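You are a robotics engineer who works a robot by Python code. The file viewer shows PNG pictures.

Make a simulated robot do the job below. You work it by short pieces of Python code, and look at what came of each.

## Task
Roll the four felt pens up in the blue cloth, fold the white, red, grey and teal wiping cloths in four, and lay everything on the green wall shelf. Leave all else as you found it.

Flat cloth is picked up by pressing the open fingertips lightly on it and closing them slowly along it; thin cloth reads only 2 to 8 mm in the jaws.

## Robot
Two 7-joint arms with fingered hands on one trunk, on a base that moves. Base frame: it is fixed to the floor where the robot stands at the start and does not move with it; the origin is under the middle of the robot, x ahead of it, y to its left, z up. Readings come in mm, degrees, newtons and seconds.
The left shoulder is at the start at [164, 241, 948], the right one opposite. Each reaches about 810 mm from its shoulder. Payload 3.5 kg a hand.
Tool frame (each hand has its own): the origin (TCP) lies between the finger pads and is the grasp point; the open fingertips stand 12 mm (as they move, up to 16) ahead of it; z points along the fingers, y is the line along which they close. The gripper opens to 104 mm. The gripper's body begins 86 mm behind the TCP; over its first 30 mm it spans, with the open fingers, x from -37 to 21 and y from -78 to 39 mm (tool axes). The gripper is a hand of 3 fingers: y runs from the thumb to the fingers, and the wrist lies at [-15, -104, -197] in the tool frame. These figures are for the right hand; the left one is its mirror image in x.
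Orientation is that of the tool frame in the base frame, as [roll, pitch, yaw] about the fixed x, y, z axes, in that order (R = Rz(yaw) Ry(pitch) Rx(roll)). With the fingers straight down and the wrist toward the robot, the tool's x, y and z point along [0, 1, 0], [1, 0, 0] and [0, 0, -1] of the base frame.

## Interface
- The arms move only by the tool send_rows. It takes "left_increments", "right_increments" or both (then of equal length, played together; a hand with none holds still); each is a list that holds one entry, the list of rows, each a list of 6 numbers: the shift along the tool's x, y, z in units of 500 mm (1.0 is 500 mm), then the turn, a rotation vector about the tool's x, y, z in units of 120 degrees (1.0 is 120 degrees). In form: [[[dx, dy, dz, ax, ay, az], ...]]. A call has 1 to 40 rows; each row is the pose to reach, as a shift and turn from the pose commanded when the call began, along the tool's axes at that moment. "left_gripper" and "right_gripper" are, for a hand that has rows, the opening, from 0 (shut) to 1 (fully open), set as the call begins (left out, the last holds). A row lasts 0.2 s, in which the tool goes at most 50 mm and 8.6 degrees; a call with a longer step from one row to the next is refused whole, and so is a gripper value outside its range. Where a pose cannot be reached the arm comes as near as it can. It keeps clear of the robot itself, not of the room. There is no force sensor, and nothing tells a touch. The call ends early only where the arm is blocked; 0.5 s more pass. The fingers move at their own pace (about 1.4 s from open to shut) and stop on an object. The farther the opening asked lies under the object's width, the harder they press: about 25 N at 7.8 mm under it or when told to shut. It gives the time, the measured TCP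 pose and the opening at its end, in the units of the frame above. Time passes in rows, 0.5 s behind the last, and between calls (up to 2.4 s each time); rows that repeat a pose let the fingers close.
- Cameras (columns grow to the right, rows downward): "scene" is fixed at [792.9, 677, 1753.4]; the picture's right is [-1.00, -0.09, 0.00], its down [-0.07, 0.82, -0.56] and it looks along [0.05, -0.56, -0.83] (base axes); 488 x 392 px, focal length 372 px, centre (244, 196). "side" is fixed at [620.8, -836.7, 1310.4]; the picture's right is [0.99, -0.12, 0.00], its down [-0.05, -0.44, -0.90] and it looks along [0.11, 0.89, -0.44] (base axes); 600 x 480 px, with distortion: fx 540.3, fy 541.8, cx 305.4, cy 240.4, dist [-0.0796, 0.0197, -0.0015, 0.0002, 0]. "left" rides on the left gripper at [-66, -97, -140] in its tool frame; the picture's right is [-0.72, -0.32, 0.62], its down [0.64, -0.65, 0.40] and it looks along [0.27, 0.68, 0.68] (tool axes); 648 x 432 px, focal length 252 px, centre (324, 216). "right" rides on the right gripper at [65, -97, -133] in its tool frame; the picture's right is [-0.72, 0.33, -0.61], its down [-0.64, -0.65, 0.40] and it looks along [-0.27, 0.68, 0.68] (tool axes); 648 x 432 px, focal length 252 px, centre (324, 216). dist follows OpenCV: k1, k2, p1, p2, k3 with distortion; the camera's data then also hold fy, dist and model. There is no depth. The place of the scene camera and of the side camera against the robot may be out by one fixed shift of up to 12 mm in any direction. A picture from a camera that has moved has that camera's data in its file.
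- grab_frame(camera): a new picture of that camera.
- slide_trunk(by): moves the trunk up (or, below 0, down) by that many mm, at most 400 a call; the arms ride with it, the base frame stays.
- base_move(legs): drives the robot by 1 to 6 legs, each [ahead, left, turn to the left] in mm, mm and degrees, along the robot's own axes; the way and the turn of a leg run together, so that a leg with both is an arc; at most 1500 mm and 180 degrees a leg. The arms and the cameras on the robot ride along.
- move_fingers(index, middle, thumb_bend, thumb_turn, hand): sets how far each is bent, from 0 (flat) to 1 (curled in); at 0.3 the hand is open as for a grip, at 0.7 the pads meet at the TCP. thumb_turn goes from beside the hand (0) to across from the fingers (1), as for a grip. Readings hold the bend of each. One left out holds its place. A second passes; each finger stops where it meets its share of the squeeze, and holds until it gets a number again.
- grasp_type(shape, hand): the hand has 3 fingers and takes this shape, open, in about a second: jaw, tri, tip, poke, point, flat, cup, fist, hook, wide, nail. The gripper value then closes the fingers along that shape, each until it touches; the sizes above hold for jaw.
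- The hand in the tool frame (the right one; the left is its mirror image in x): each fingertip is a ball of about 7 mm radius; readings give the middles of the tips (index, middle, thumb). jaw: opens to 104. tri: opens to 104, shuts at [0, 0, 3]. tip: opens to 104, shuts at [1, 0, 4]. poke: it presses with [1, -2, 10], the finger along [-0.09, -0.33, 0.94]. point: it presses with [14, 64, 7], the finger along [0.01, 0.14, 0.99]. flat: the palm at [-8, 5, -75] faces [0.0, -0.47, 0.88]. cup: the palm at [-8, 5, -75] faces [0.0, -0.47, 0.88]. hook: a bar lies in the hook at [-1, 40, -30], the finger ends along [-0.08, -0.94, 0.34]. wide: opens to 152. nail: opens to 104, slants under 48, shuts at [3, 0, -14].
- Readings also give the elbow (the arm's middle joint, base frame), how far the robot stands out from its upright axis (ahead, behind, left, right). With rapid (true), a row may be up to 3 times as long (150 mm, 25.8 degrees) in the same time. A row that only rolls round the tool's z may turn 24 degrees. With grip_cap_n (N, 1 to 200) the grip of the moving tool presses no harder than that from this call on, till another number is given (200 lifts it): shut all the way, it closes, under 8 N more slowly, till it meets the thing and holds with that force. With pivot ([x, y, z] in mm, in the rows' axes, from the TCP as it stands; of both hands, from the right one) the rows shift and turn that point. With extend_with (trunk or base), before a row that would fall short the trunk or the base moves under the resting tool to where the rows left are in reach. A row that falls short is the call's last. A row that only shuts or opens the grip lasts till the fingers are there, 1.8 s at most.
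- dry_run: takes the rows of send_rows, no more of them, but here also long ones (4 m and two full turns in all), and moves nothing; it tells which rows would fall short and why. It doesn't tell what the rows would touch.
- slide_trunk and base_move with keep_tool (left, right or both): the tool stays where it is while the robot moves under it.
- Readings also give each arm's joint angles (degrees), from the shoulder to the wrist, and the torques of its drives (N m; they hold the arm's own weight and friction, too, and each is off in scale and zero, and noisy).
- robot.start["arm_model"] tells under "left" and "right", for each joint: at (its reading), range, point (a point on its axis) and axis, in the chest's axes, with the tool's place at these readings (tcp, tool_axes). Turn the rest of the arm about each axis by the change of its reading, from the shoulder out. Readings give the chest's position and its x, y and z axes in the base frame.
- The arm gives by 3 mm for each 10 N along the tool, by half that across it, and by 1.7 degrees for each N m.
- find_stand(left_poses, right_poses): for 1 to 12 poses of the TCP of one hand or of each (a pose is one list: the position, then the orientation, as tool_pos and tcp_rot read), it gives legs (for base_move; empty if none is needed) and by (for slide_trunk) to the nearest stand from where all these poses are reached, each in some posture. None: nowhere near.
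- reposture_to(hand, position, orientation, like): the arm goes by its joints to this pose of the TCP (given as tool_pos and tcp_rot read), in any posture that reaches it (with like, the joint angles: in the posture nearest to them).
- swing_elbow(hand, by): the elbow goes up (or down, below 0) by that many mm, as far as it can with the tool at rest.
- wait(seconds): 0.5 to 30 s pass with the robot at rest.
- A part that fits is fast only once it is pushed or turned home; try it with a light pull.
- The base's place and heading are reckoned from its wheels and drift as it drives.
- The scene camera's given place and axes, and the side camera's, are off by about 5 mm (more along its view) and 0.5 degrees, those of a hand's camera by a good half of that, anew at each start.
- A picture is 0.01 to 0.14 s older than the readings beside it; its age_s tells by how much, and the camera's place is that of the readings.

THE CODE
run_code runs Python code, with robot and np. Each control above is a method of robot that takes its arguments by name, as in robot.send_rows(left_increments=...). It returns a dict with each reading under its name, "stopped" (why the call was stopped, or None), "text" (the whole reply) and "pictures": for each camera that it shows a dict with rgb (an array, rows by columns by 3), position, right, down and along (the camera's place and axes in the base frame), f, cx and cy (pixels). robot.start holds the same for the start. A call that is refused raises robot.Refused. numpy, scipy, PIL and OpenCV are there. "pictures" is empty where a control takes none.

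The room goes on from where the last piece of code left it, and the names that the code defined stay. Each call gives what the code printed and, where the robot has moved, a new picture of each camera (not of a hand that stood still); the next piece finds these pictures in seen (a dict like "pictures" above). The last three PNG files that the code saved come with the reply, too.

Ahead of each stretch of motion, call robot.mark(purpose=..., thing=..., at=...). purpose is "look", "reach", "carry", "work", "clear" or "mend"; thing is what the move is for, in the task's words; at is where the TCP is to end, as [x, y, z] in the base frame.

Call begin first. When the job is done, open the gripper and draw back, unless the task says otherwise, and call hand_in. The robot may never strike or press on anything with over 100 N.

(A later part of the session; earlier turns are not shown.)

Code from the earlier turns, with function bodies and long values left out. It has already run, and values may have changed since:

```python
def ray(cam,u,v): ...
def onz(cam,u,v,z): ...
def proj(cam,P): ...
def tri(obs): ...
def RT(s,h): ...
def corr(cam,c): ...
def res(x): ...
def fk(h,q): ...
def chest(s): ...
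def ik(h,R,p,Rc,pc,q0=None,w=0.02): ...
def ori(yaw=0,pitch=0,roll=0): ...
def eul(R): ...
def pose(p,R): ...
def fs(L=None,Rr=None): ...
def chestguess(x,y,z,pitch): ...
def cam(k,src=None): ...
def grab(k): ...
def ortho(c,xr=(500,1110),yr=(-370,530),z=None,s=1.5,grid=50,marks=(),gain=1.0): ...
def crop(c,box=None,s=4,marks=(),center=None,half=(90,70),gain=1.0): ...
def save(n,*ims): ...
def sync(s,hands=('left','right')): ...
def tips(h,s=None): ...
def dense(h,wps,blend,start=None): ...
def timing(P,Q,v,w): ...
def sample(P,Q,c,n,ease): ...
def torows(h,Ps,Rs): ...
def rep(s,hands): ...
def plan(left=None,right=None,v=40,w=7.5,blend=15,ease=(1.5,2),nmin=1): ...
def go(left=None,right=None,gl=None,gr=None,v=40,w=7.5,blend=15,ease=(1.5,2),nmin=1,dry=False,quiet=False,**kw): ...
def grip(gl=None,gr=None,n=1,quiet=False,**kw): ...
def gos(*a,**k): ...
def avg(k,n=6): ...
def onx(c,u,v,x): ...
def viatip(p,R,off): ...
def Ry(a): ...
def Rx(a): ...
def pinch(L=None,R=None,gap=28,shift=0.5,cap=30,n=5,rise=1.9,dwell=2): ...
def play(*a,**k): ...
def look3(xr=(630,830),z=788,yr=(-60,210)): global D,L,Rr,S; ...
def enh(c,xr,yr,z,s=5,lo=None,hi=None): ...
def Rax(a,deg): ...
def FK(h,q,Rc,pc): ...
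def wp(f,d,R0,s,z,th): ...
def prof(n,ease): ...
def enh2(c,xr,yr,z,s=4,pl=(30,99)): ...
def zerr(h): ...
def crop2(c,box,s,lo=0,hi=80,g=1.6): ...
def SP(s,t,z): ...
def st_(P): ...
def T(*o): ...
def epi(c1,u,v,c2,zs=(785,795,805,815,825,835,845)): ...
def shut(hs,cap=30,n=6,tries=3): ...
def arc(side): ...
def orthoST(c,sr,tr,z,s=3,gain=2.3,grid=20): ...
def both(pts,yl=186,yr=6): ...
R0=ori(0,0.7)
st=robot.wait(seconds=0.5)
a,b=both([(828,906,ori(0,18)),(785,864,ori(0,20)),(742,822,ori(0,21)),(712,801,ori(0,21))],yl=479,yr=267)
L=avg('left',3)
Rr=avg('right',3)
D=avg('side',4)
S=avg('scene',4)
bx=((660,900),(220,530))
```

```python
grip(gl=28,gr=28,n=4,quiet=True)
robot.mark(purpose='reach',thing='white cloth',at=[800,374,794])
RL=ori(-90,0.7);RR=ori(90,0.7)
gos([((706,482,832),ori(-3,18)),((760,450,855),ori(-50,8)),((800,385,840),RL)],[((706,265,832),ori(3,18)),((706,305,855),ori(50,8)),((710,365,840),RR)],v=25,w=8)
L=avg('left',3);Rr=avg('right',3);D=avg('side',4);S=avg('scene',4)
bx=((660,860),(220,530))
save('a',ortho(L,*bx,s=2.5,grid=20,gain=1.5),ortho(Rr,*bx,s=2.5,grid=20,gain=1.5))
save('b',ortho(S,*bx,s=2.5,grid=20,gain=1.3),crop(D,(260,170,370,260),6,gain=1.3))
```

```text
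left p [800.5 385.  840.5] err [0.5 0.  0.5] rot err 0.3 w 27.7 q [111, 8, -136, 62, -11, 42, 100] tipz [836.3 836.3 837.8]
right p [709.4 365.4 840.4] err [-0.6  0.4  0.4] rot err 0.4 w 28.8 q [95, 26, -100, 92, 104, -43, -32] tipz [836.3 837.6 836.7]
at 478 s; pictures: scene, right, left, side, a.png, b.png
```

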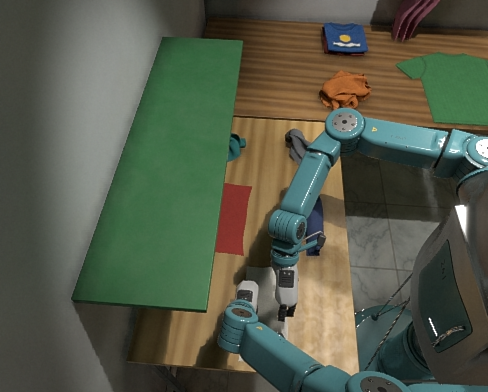

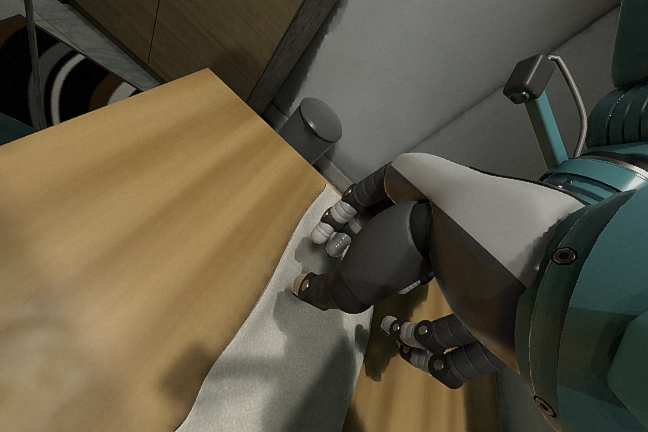

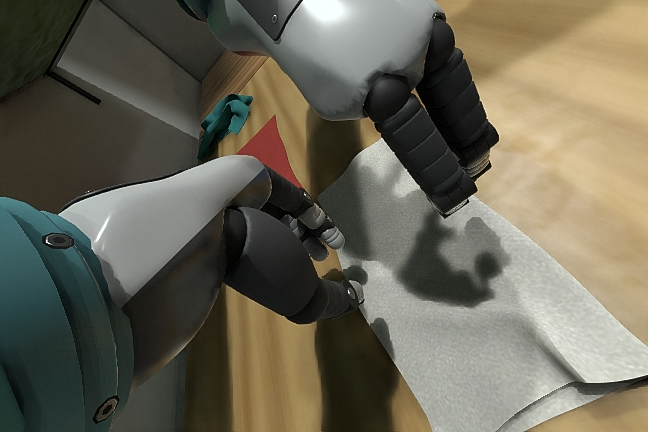

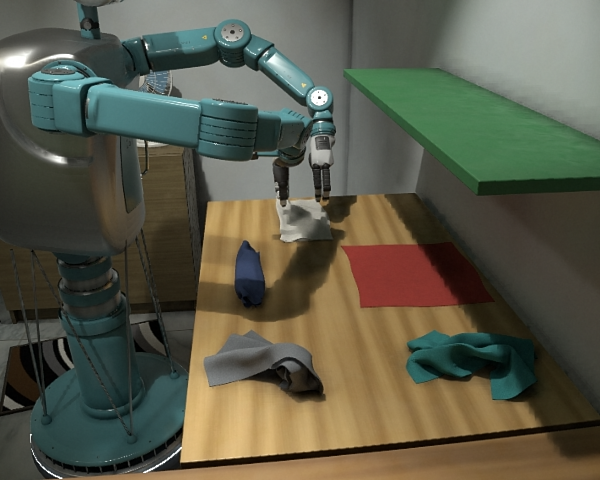

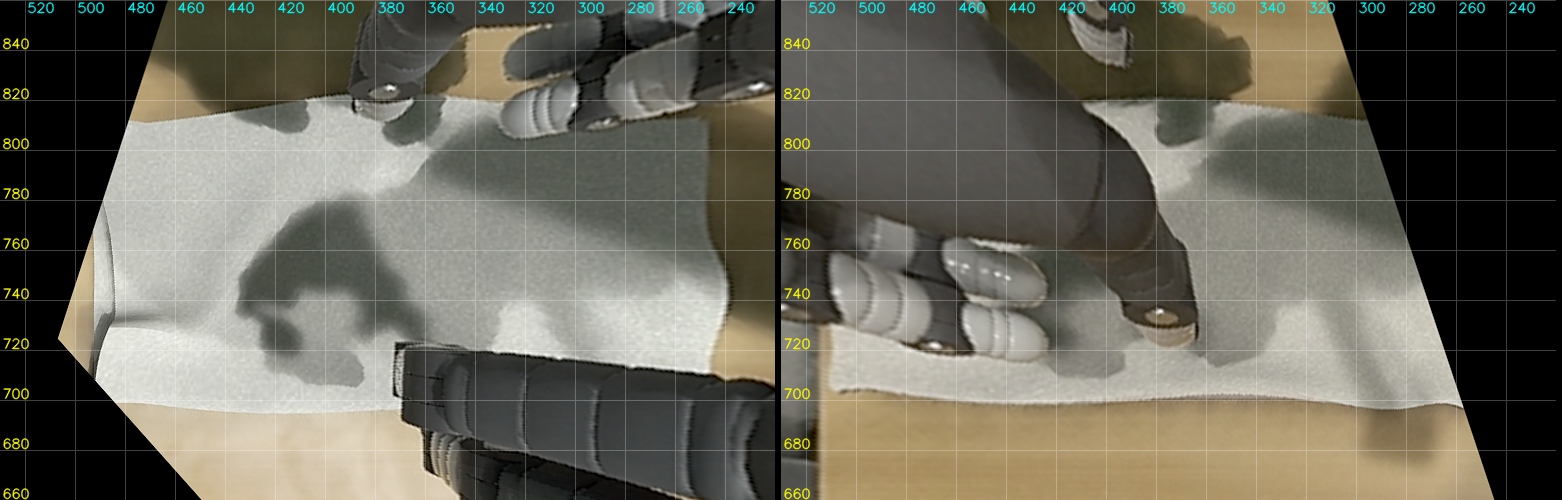

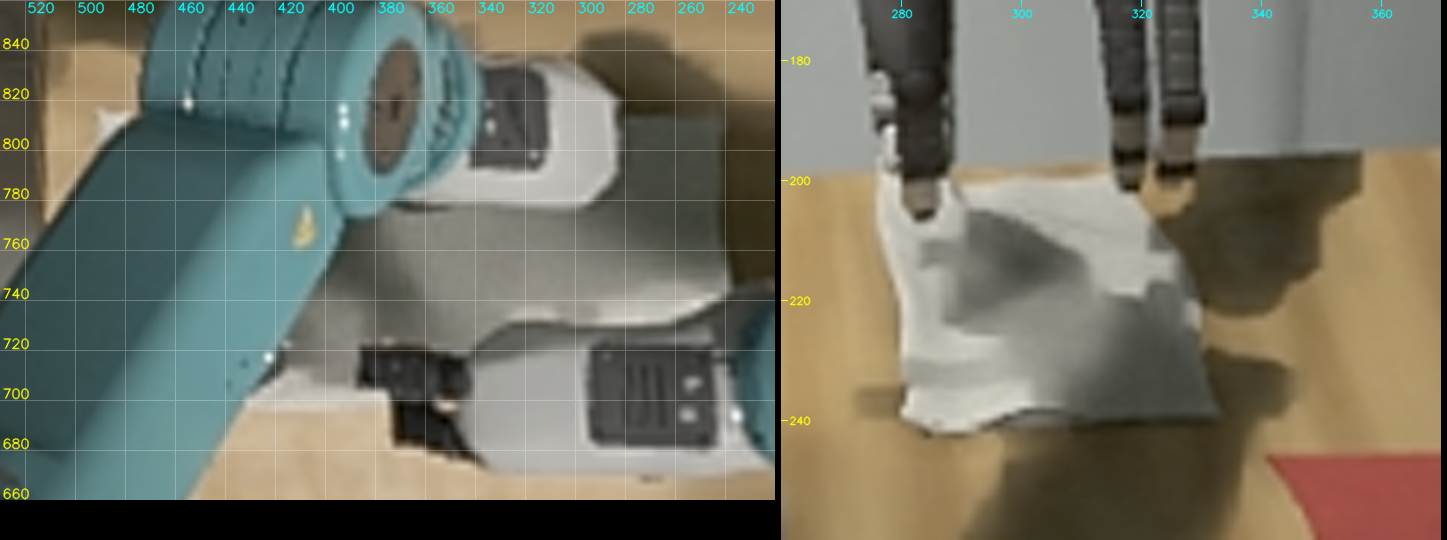

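```python
print([(j['range']) for j in robot.start['arm_model']['left']['joints']] if 'joints' in robot.start['arm_model']['left'] else robot.start['arm_model']['left'].keys())
def press_pinch(L=None,R=None,zl=791.5,zr=790.7,cap=14,gap=28,shift=0,v=16):
    """L,R=((x,y),R): go down, press lightly, pinch"""
    w=lambda a,z:None if a is None else [((a[0][0],a[0][1],z+18),a[1]),((a[0][0],a[0][1],z+7),a[1])]
    gos(w(L,zl),w(R,zr),v=v,w=6,blend=8,ease=(1.5,3),quiet=True)
    hs=[h for h,a in(('left',L),('right',R)) if a is not None]
    print('above',[round(zerr(h),1) for h in hs],[st[h+'_gripper_width'] for h in hs])
    if max(zerr(h) for h in hs)>2: raise RuntimeError('touch too early')
    go(None if L is None else [((*L[0],zl),L[1])],None if R is None else [((*R[0],zr),R[1])],v=4,ease=(1,2),quiet=True)
    print('press',[round(zerr(h),1) for h in hs])
    pinch(L=None if L is None else 1,R=None if R is None else 1,gap=gap,shift=shift,n=6,dwell=3,cap=cap)
    if max(st[h+'_gripper_width'] for h in hs)>8: shut(hs,n=3,cap=cap)
press_pinch(((800,372),RL),((712,373),RR))
robot.mark(purpose='work',thing='white cloth',at=[752,480,800])
go([((799,372,818),)],[((712,373,817),)],v=7,ease=(4,2))
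L=avg('left',3);Rr=avg('right',3);D=avg('side',4)
save('a',crop(L,(200,0,648,432),1.8,gain=1.6),crop(Rr,(100,50,500,432),1.8,gain=1.6))
save('b',crop(D,(260,170,370,260),7,gain=1.3))
print(st['left_fingertips'],st['right_fingertips'])
```

```text
dict_keys(['at', 'range', 'point', 'axis', 'slides', 'tcp', 'tool_axes'])
above [np.float64(0.2), np.float64(-0.2)] [27.7, 28.8]
press [np.float64(2.9), np.float64(2.3)]
left w 0.0 tips [[-4.2, 4.1, 4.1], [9.9, 4.1, 3.6], [1.0, -10.6, 3.7]] err [ 0.2 -0.5  2.5]
right w 0.0 tips [[9.8, 2.0, 4.4], [-10.9, 4.0, 4.1], [-0.4, -10.1, 3.9]] err [1.4 0.6 1.6]
left p [799.8 372.2 818.6] err [0.8 0.2 0.6] rot err 0.3 w 0.0 q [103, 10, -123, 59, -30, 44, 109] tipz [814.6 815.  814.8]
right p [712.3 373.4 817.1] err [0.3 0.4 0.1] rot err 0.1 w 0.0 q [93, 24, -100, 90, 102, -42, -33] tipz [812.7 812.3 814.1]
[[-4.2, 4.1, 4.1], [9.9, 4.1, 3.6], [1.0, -10.6, 3.7]] [[5.0, 1.4, 4.4], [-11.9, 4.9, 4.9], [-4.1, -6.7, 2.9]]
at 485 s; pictures: scene, right, left, side, a.png, b.png
```

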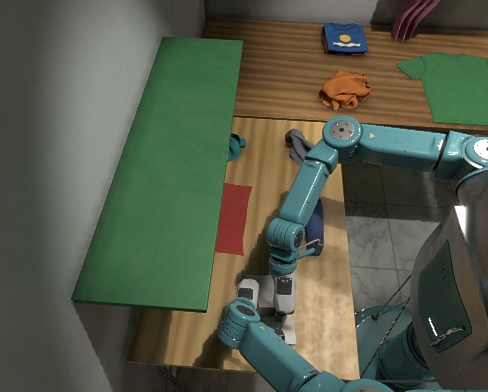

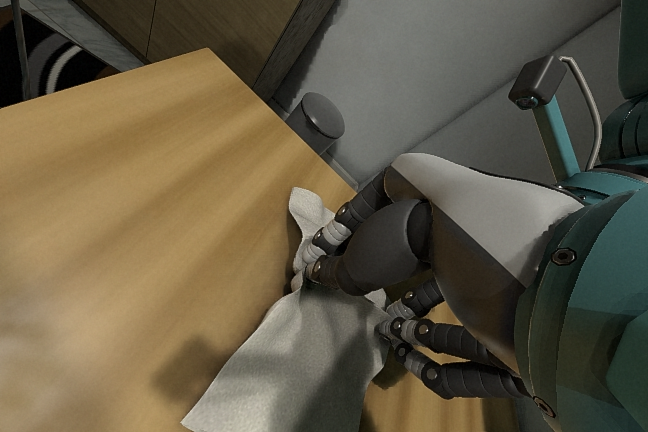

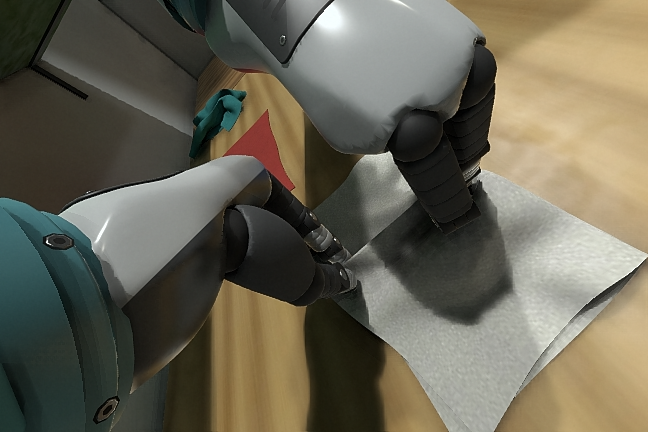

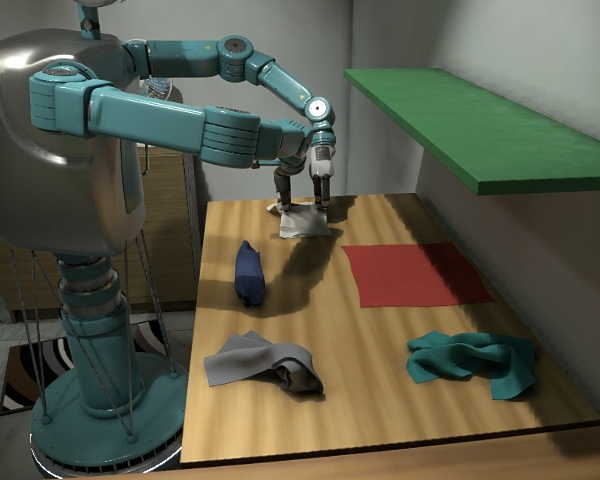

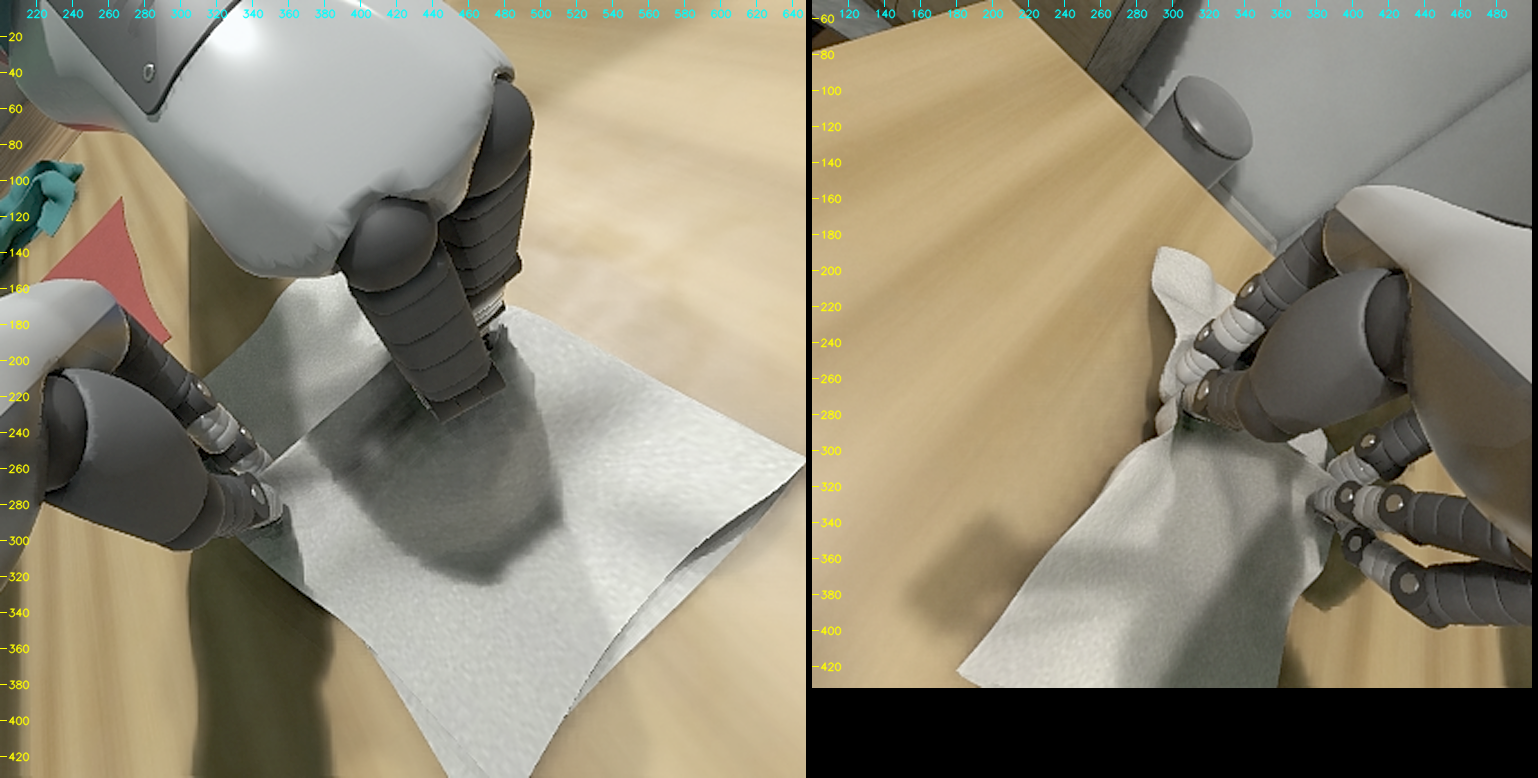

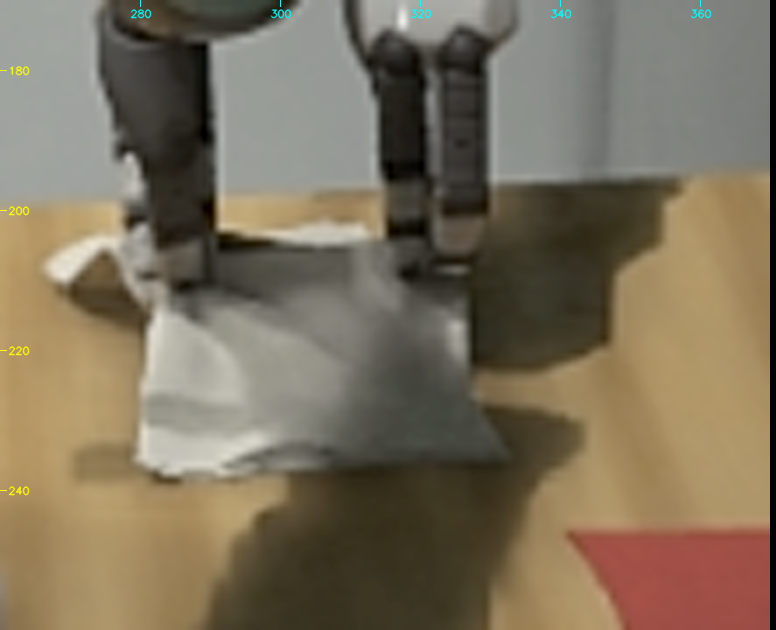

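```python
gos([((785,368,860),RL),((776,362,922),RL)],[((696,368,859),RR),((687,362,921),RR)],v=16,w=4,ease=(2,3))
L=avg('left',3);Rr=avg('right',3);D=avg('side',4);S=avg('scene',4)
save('a',crop(L,(200,0,648,432),1.8,gain=1.6),crop(Rr,(100,50,500,432),1.8,gain=1.6))
save('b',crop(D,(250,145,360,245),7,gain=1.3),crop(S,(215,250,315,370),5,gain=1.3))
```

```text
left p [775.8 362.3 922.8] err [-0.2  0.3  0.8] rot err 0.3 w 0.0 q [117, 14, -120, 74, -33, 45, 122] tipz [918.8 919.2 919. ]
right p [687.3 362.6 921. ] err [0.3 0.6 0. ] rot err 0.3 w 0.0 q [105, 30, -98, 102, 106, -48, -23] tipz [916.6 916.2 918. ]
at 487 s; pictures: scene, right, left, side, a.png, b.png
```

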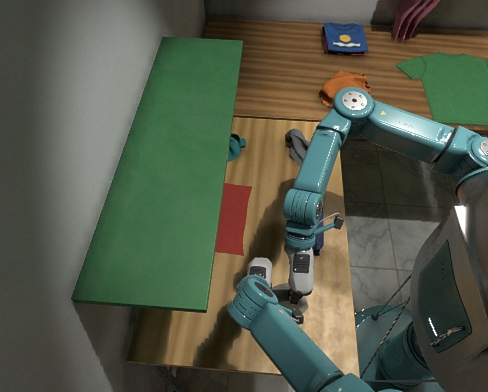

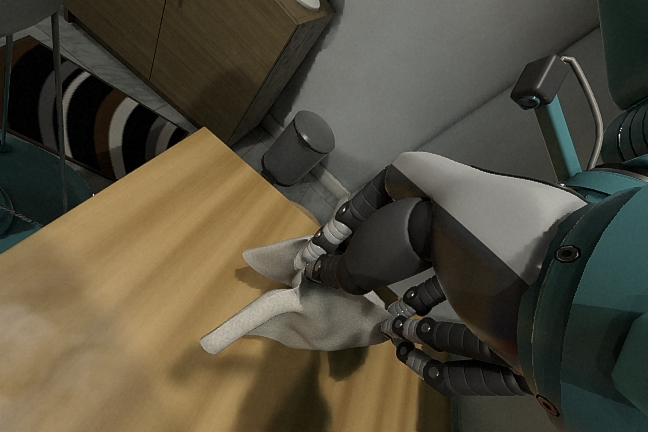

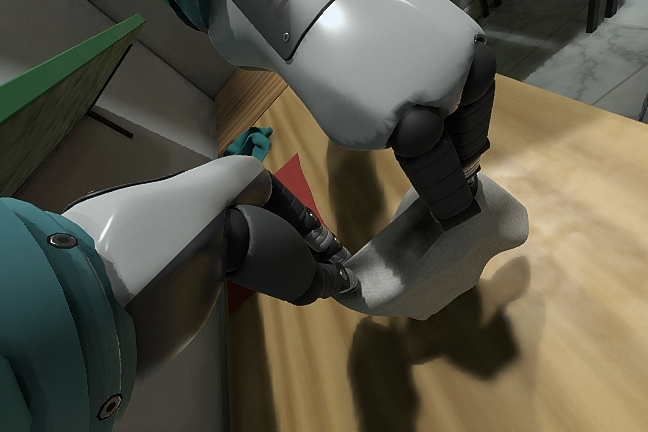

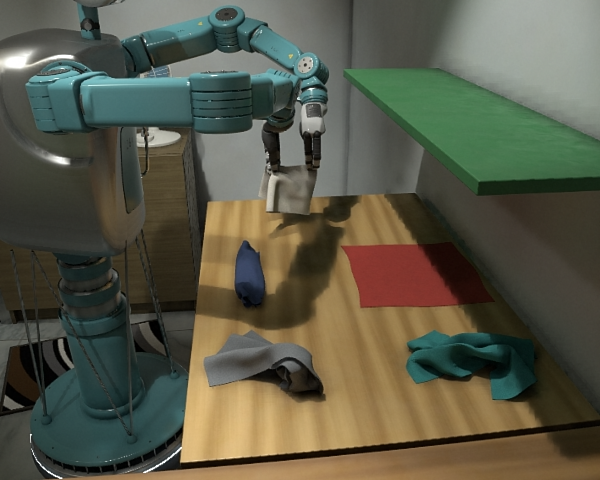

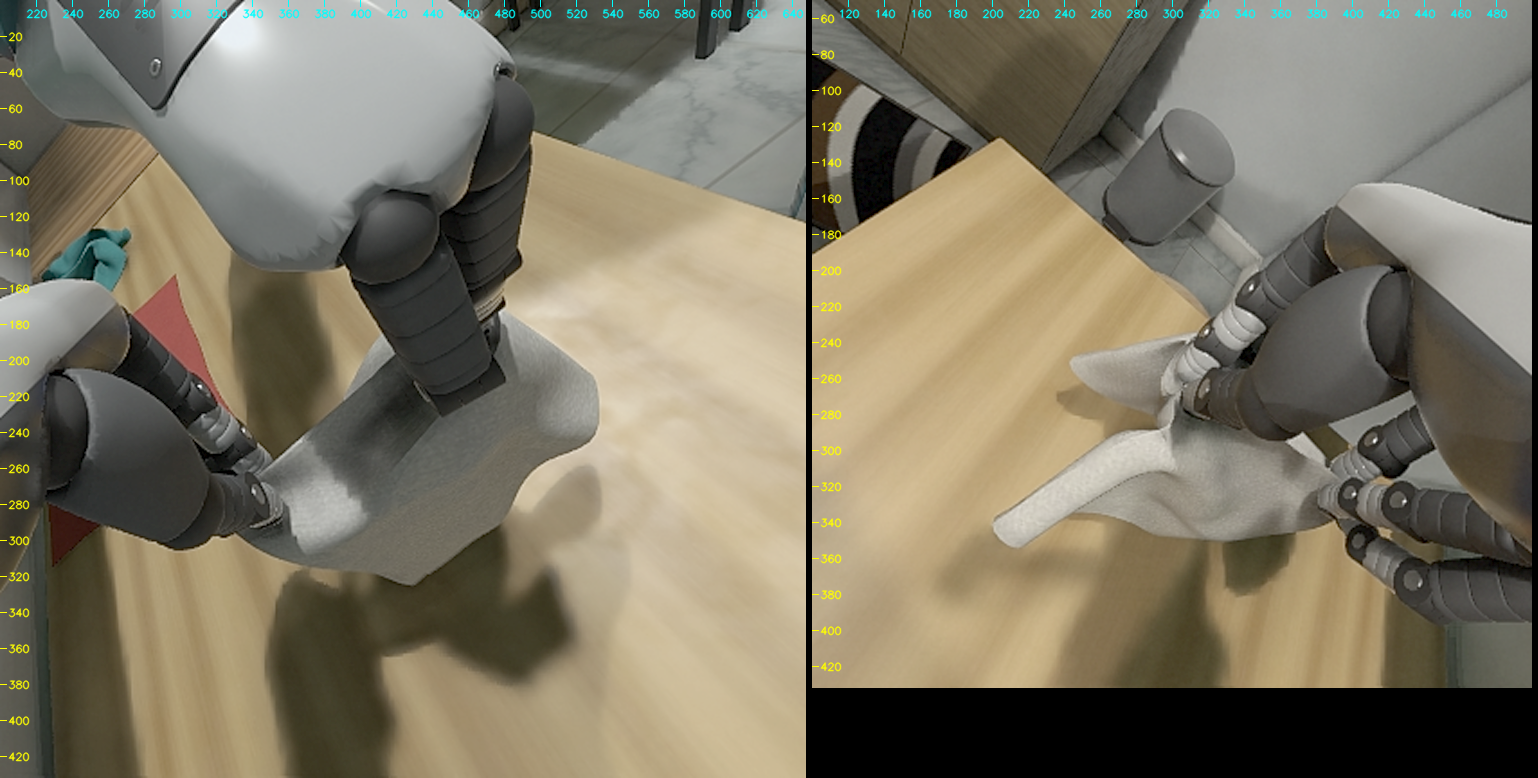

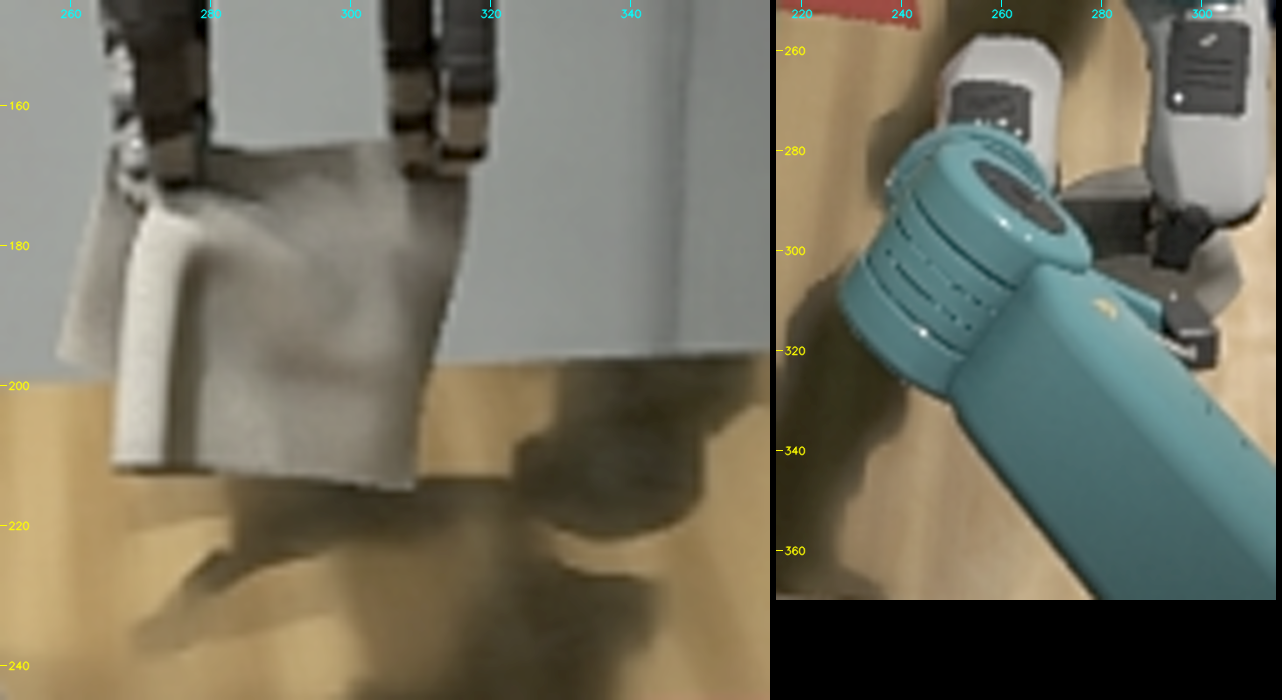

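```python
def tl(a): return ori(-90,a),ori(90,-a)
def pair(pts,xl,xr):
    return [((xl,y,z),tl(a)[0]) for y,z,a in pts],[((xr,y,z),tl(a)[1]) for y,z,a in pts]
a,b=pair([(322,915,18),(345,892,28),(395,864,30)],781,689)
gos(a,b,v=15,w=6,ease=(2,2))
L=avg('left',3);Rr=avg('right',3);D=avg('side',4);S=avg('scene',4)
save('a',crop(L,(200,0,648,432),1.8,gain=1.6),crop(Rr,(100,50,500,432),1.8,gain=1.6))
save('b',crop(D,(250,145,360,245),7,gain=1.3),crop(S,(215,250,315,370),5,gain=1.3))
```

```text
left p [780.5 394.8 865. ] err [-0.5 -0.2  1. ] rot err 0.4 w 0.0 q [88, 31, -97, 70, -22, 47, 88] tipz [863.5 863.6 856.5]
right p [690.2 394.9 864.6] err [ 1.2 -0.1  0.6] rot err 0.3 w 0.0 q [108, 1, -108, 79, 102, -67, -14] tipz [860.1 858.  866.6]
at 491 s; pictures: scene, right, left, side, a.png, b.png
```

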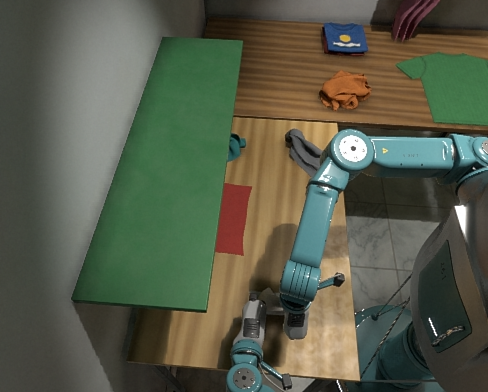

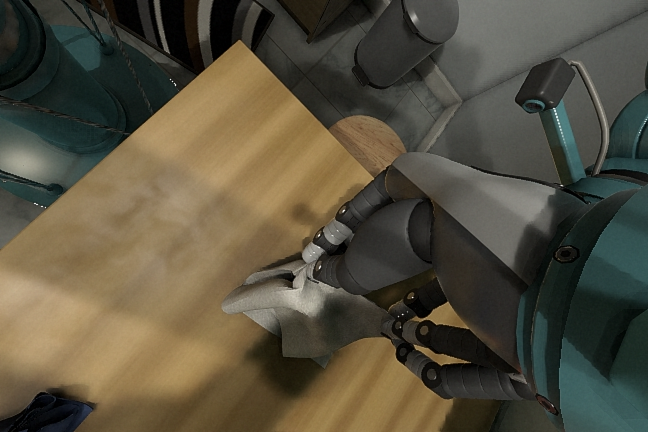

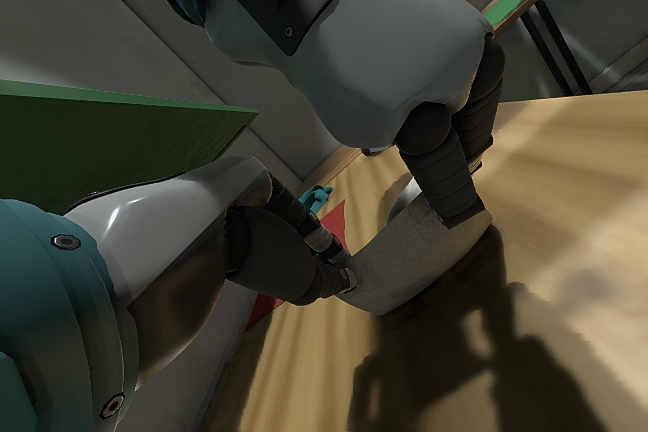

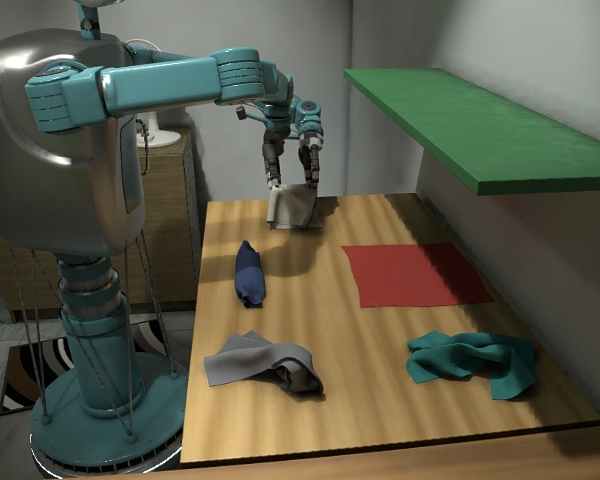

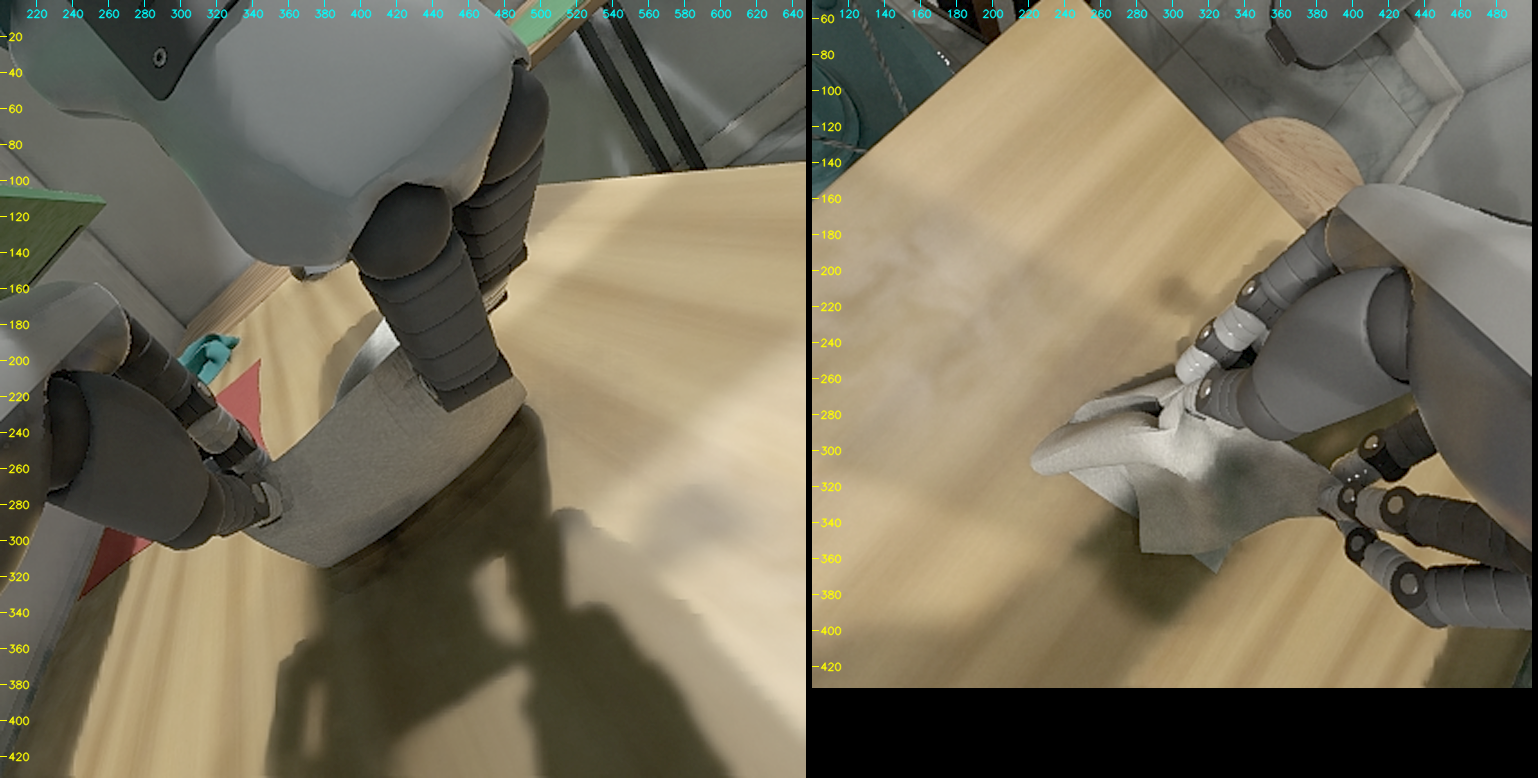

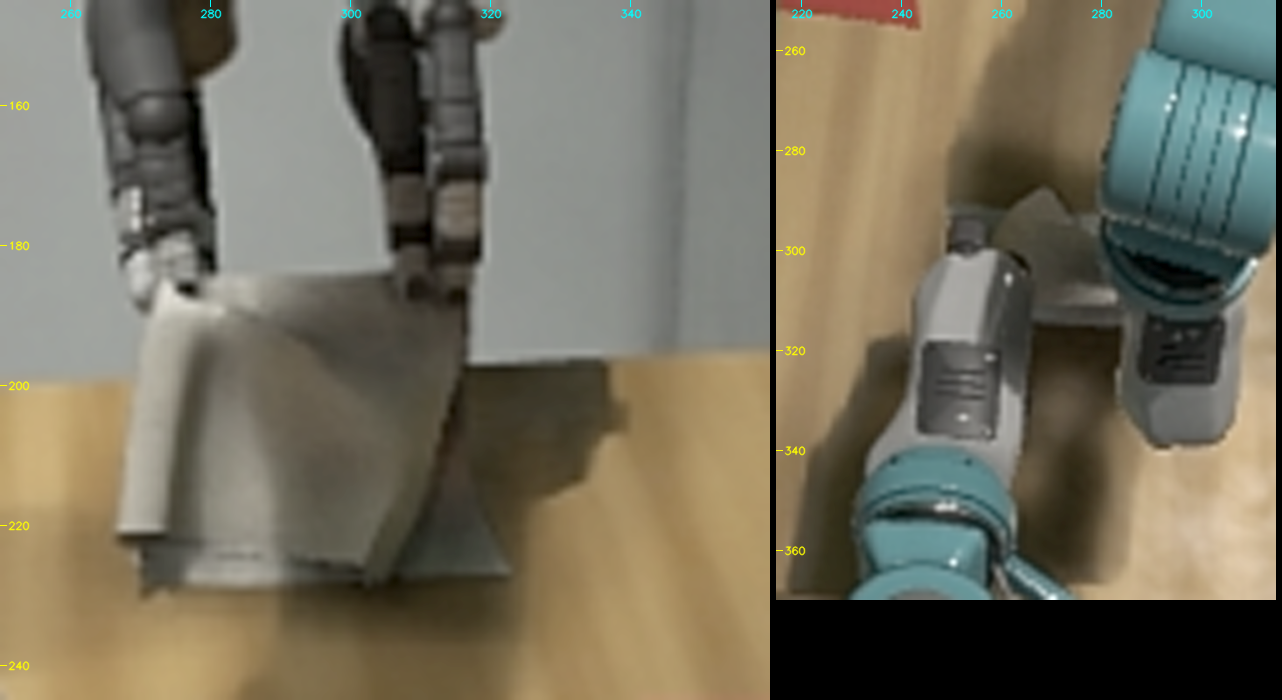

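```python
S=avg('scene',6); D=avg('side',6); L=avg('left',3); Rr=avg('right',3)
save('a',crop(S,center=(735,380,820),half=(80,65),s=6,gain=1.3))
save('b',crop(D,center=(735,380,820),half=(60,50),s=7,gain=1.3))
save('c',crop(L,s=1.3),crop(Rr,s=1.3))
```

```text
at 491 s; pictures: a.png, b.png, c.png
```

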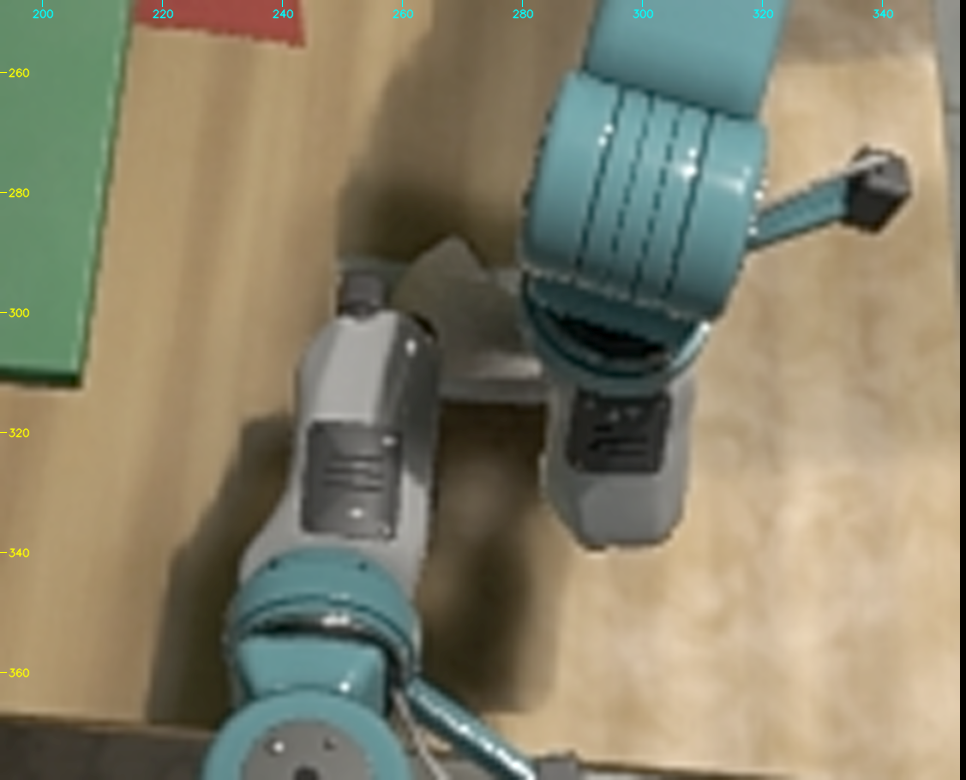

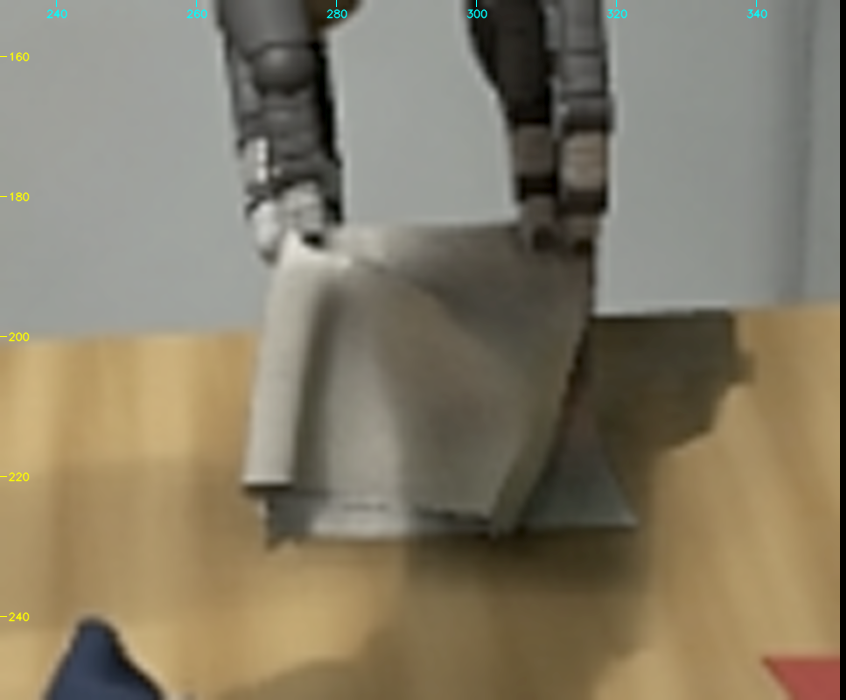

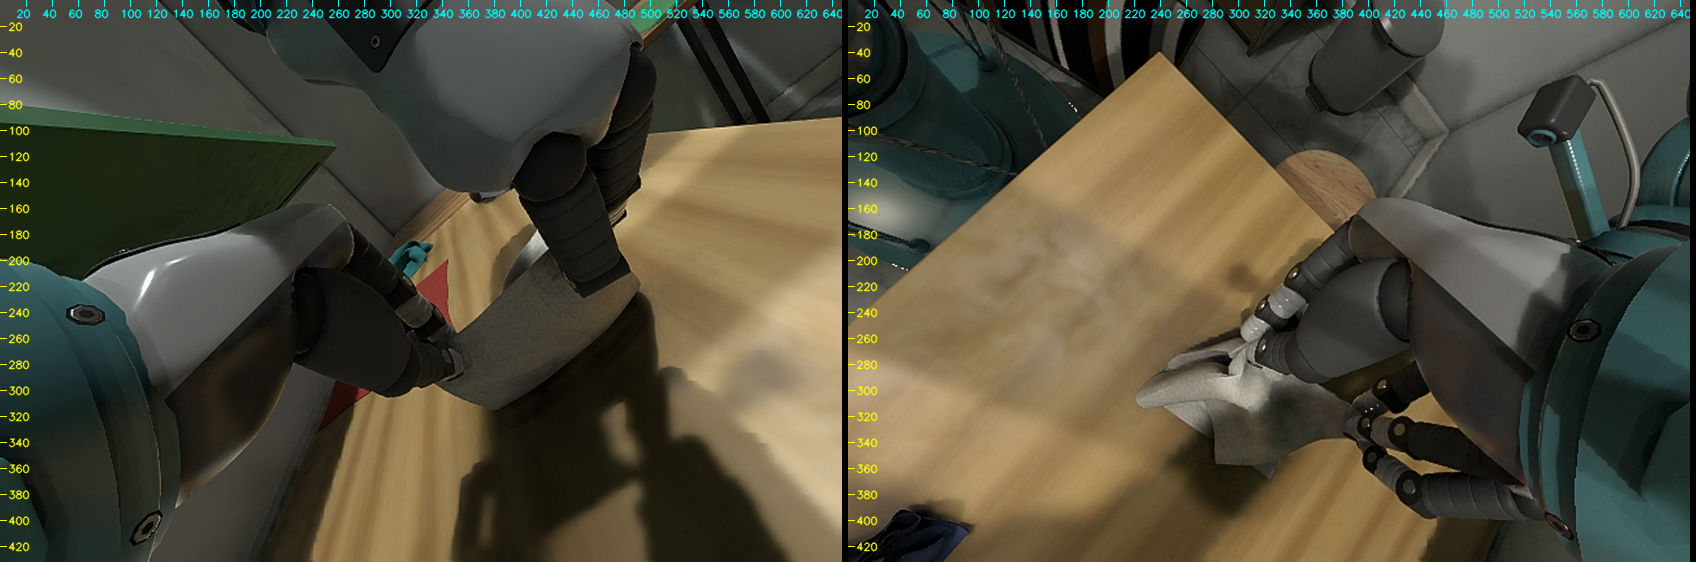

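```python
robot.mark(purpose='work',thing='white wiping cloth (second fold)',at=[781,450,825])
a,b=pair([(425,845,29),(450,826,27)],781,689)
gos(a,b,v=15)
S=avg('scene',6); D=avg('side',6); L=avg('left',3); Rr=avg('right',3)
save('b',crop(D,center=(735,400,810),half=(60,50),s=7,gain=1.3),crop(S,center=(735,380,800),half=(60,58),s=6,gain=1.3))
save('c',crop(L,s=1.3),crop(Rr,s=1.3))
```

```text
left p [780.8 450.  826.9] err [-0.2  0.   0.9] rot err 0.4 w 0.0 q [85, 34, -98, 66, -23, 52, 84] tipz [825.1 825.6 818.8]
right p [690.1 449.6 826.3] err [ 1.1 -0.4  0.3] rot err 0.0 w 0.0 q [93, -6, -95, 68, 86, -74, -15] tipz [821.7 819.7 827.9]
at 493 s; pictures: scene, right, left, side, b.png, c.png
```

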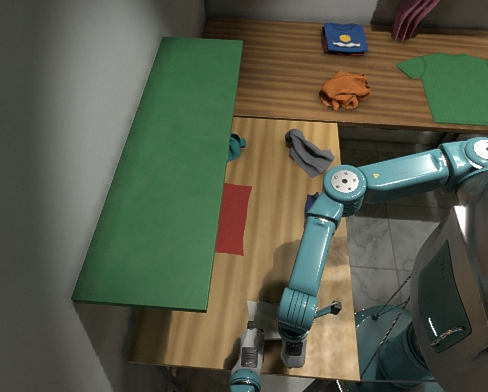

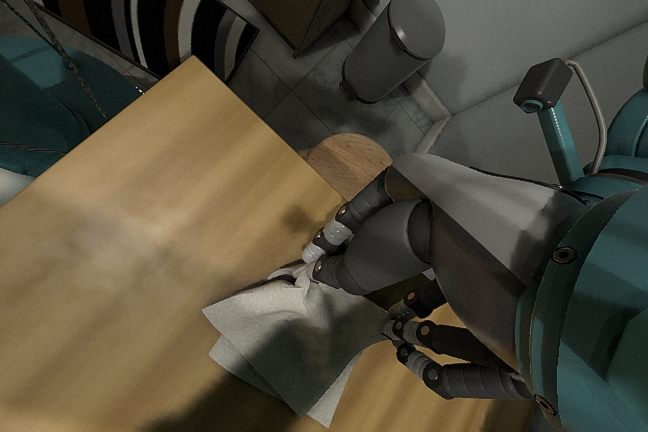

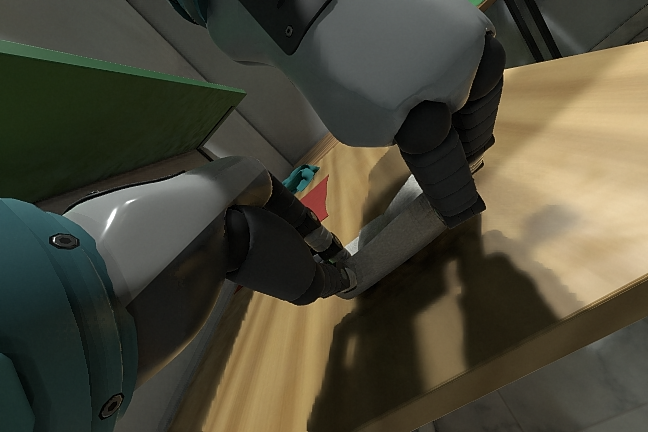

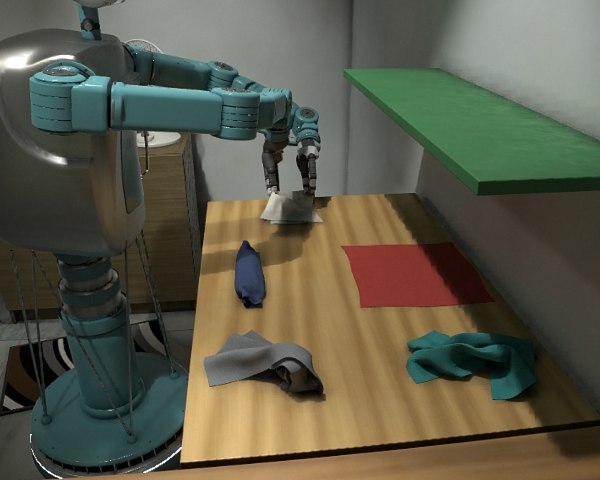

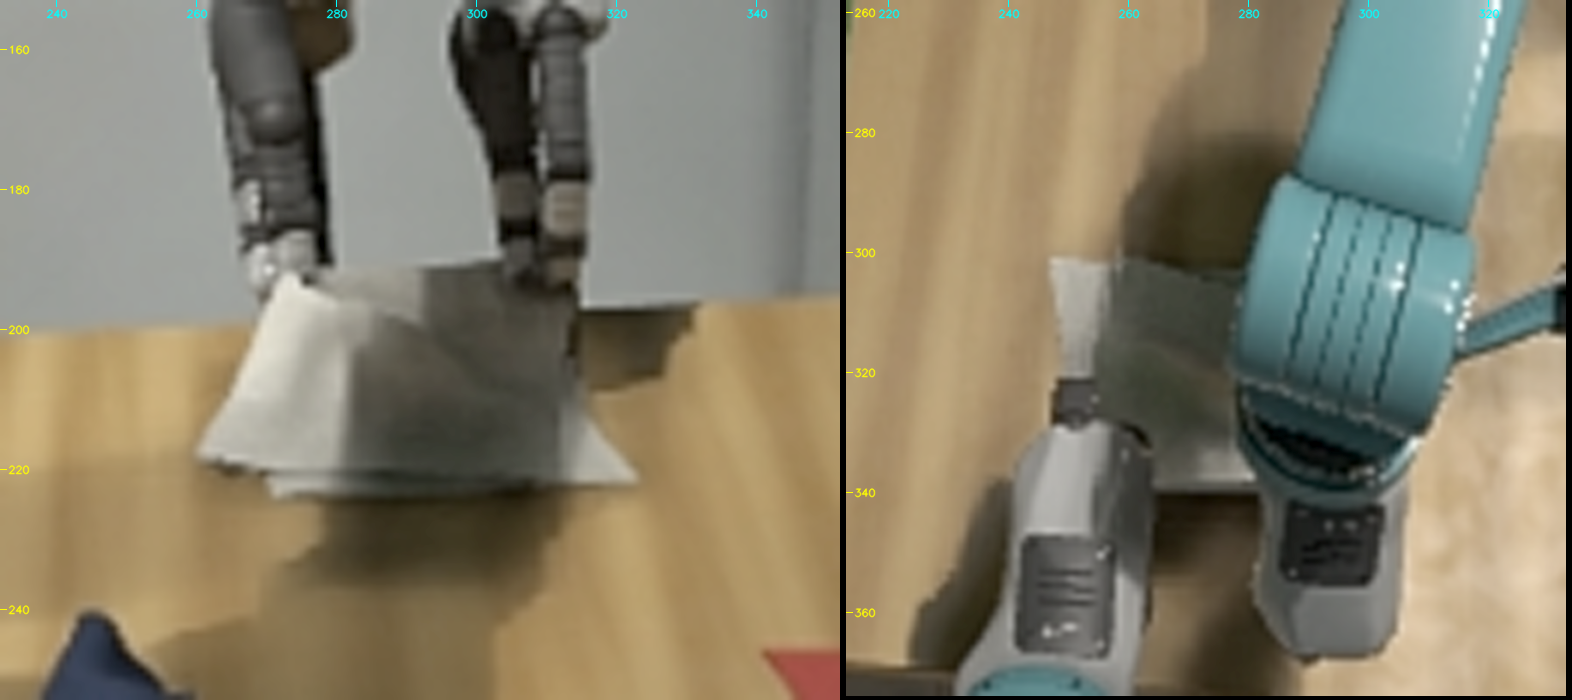

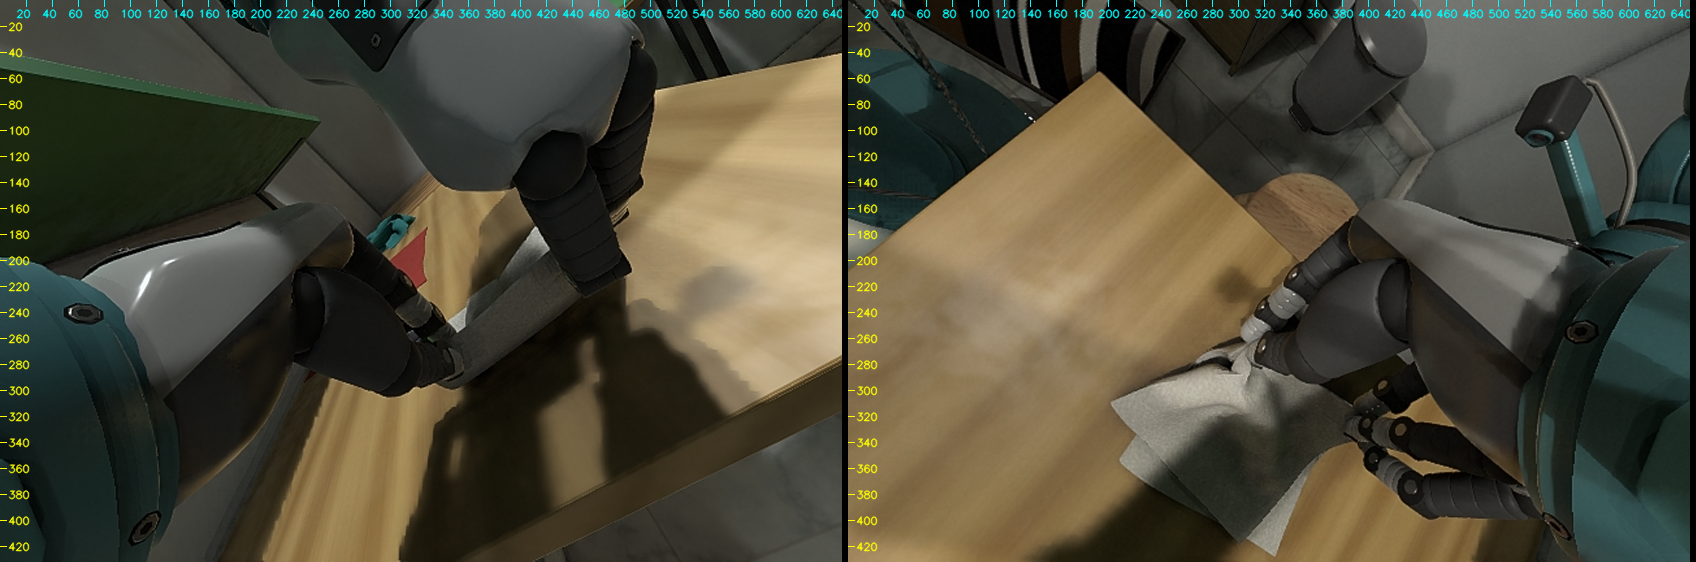

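```python
robot.mark(purpose='work',thing='white wiping cloth (second fold)',at=[781,482,803])
a,b=pair([(468,813,24),(482,803,20)],781,688)
gos(a,b,v=12)
print(zerr('left'),zerr('right'))
S=avg('scene',6); D=avg('side',6); L=avg('left',3); Rr=avg('right',3)
save('b',crop(D,center=(735,420,800),half=(60,50),s=7,gain=1.3),crop(S,center=(735,400,800),half=(60,58),s=6,gain=1.3))
save('c',ortho(Rr,(620,860),(300,540),z=786,s=3,grid=20,gain=1.5),crop(Rr,(160,200,460,432),s=3))
```

```text
left p [780.4 481.5 804.1] err [-0.6 -0.5  1.1] rot err 0.3 w 0.0 q [87, 35, -102, 65, -27, 53, 85] tipz [801.7 802.1 797. ]
right p [689.4 481.6 804.1] err [ 1.4 -0.4  1.1] rot err 0.2 w 0.0 q [86, -8, -91, 64, 81, -69, -18] tipz [799.5 797.9 804.7]
1.0855336526789188 1.0856126941956745
at 494 s; pictures: scene, right, left, side, b.png, c.png
```

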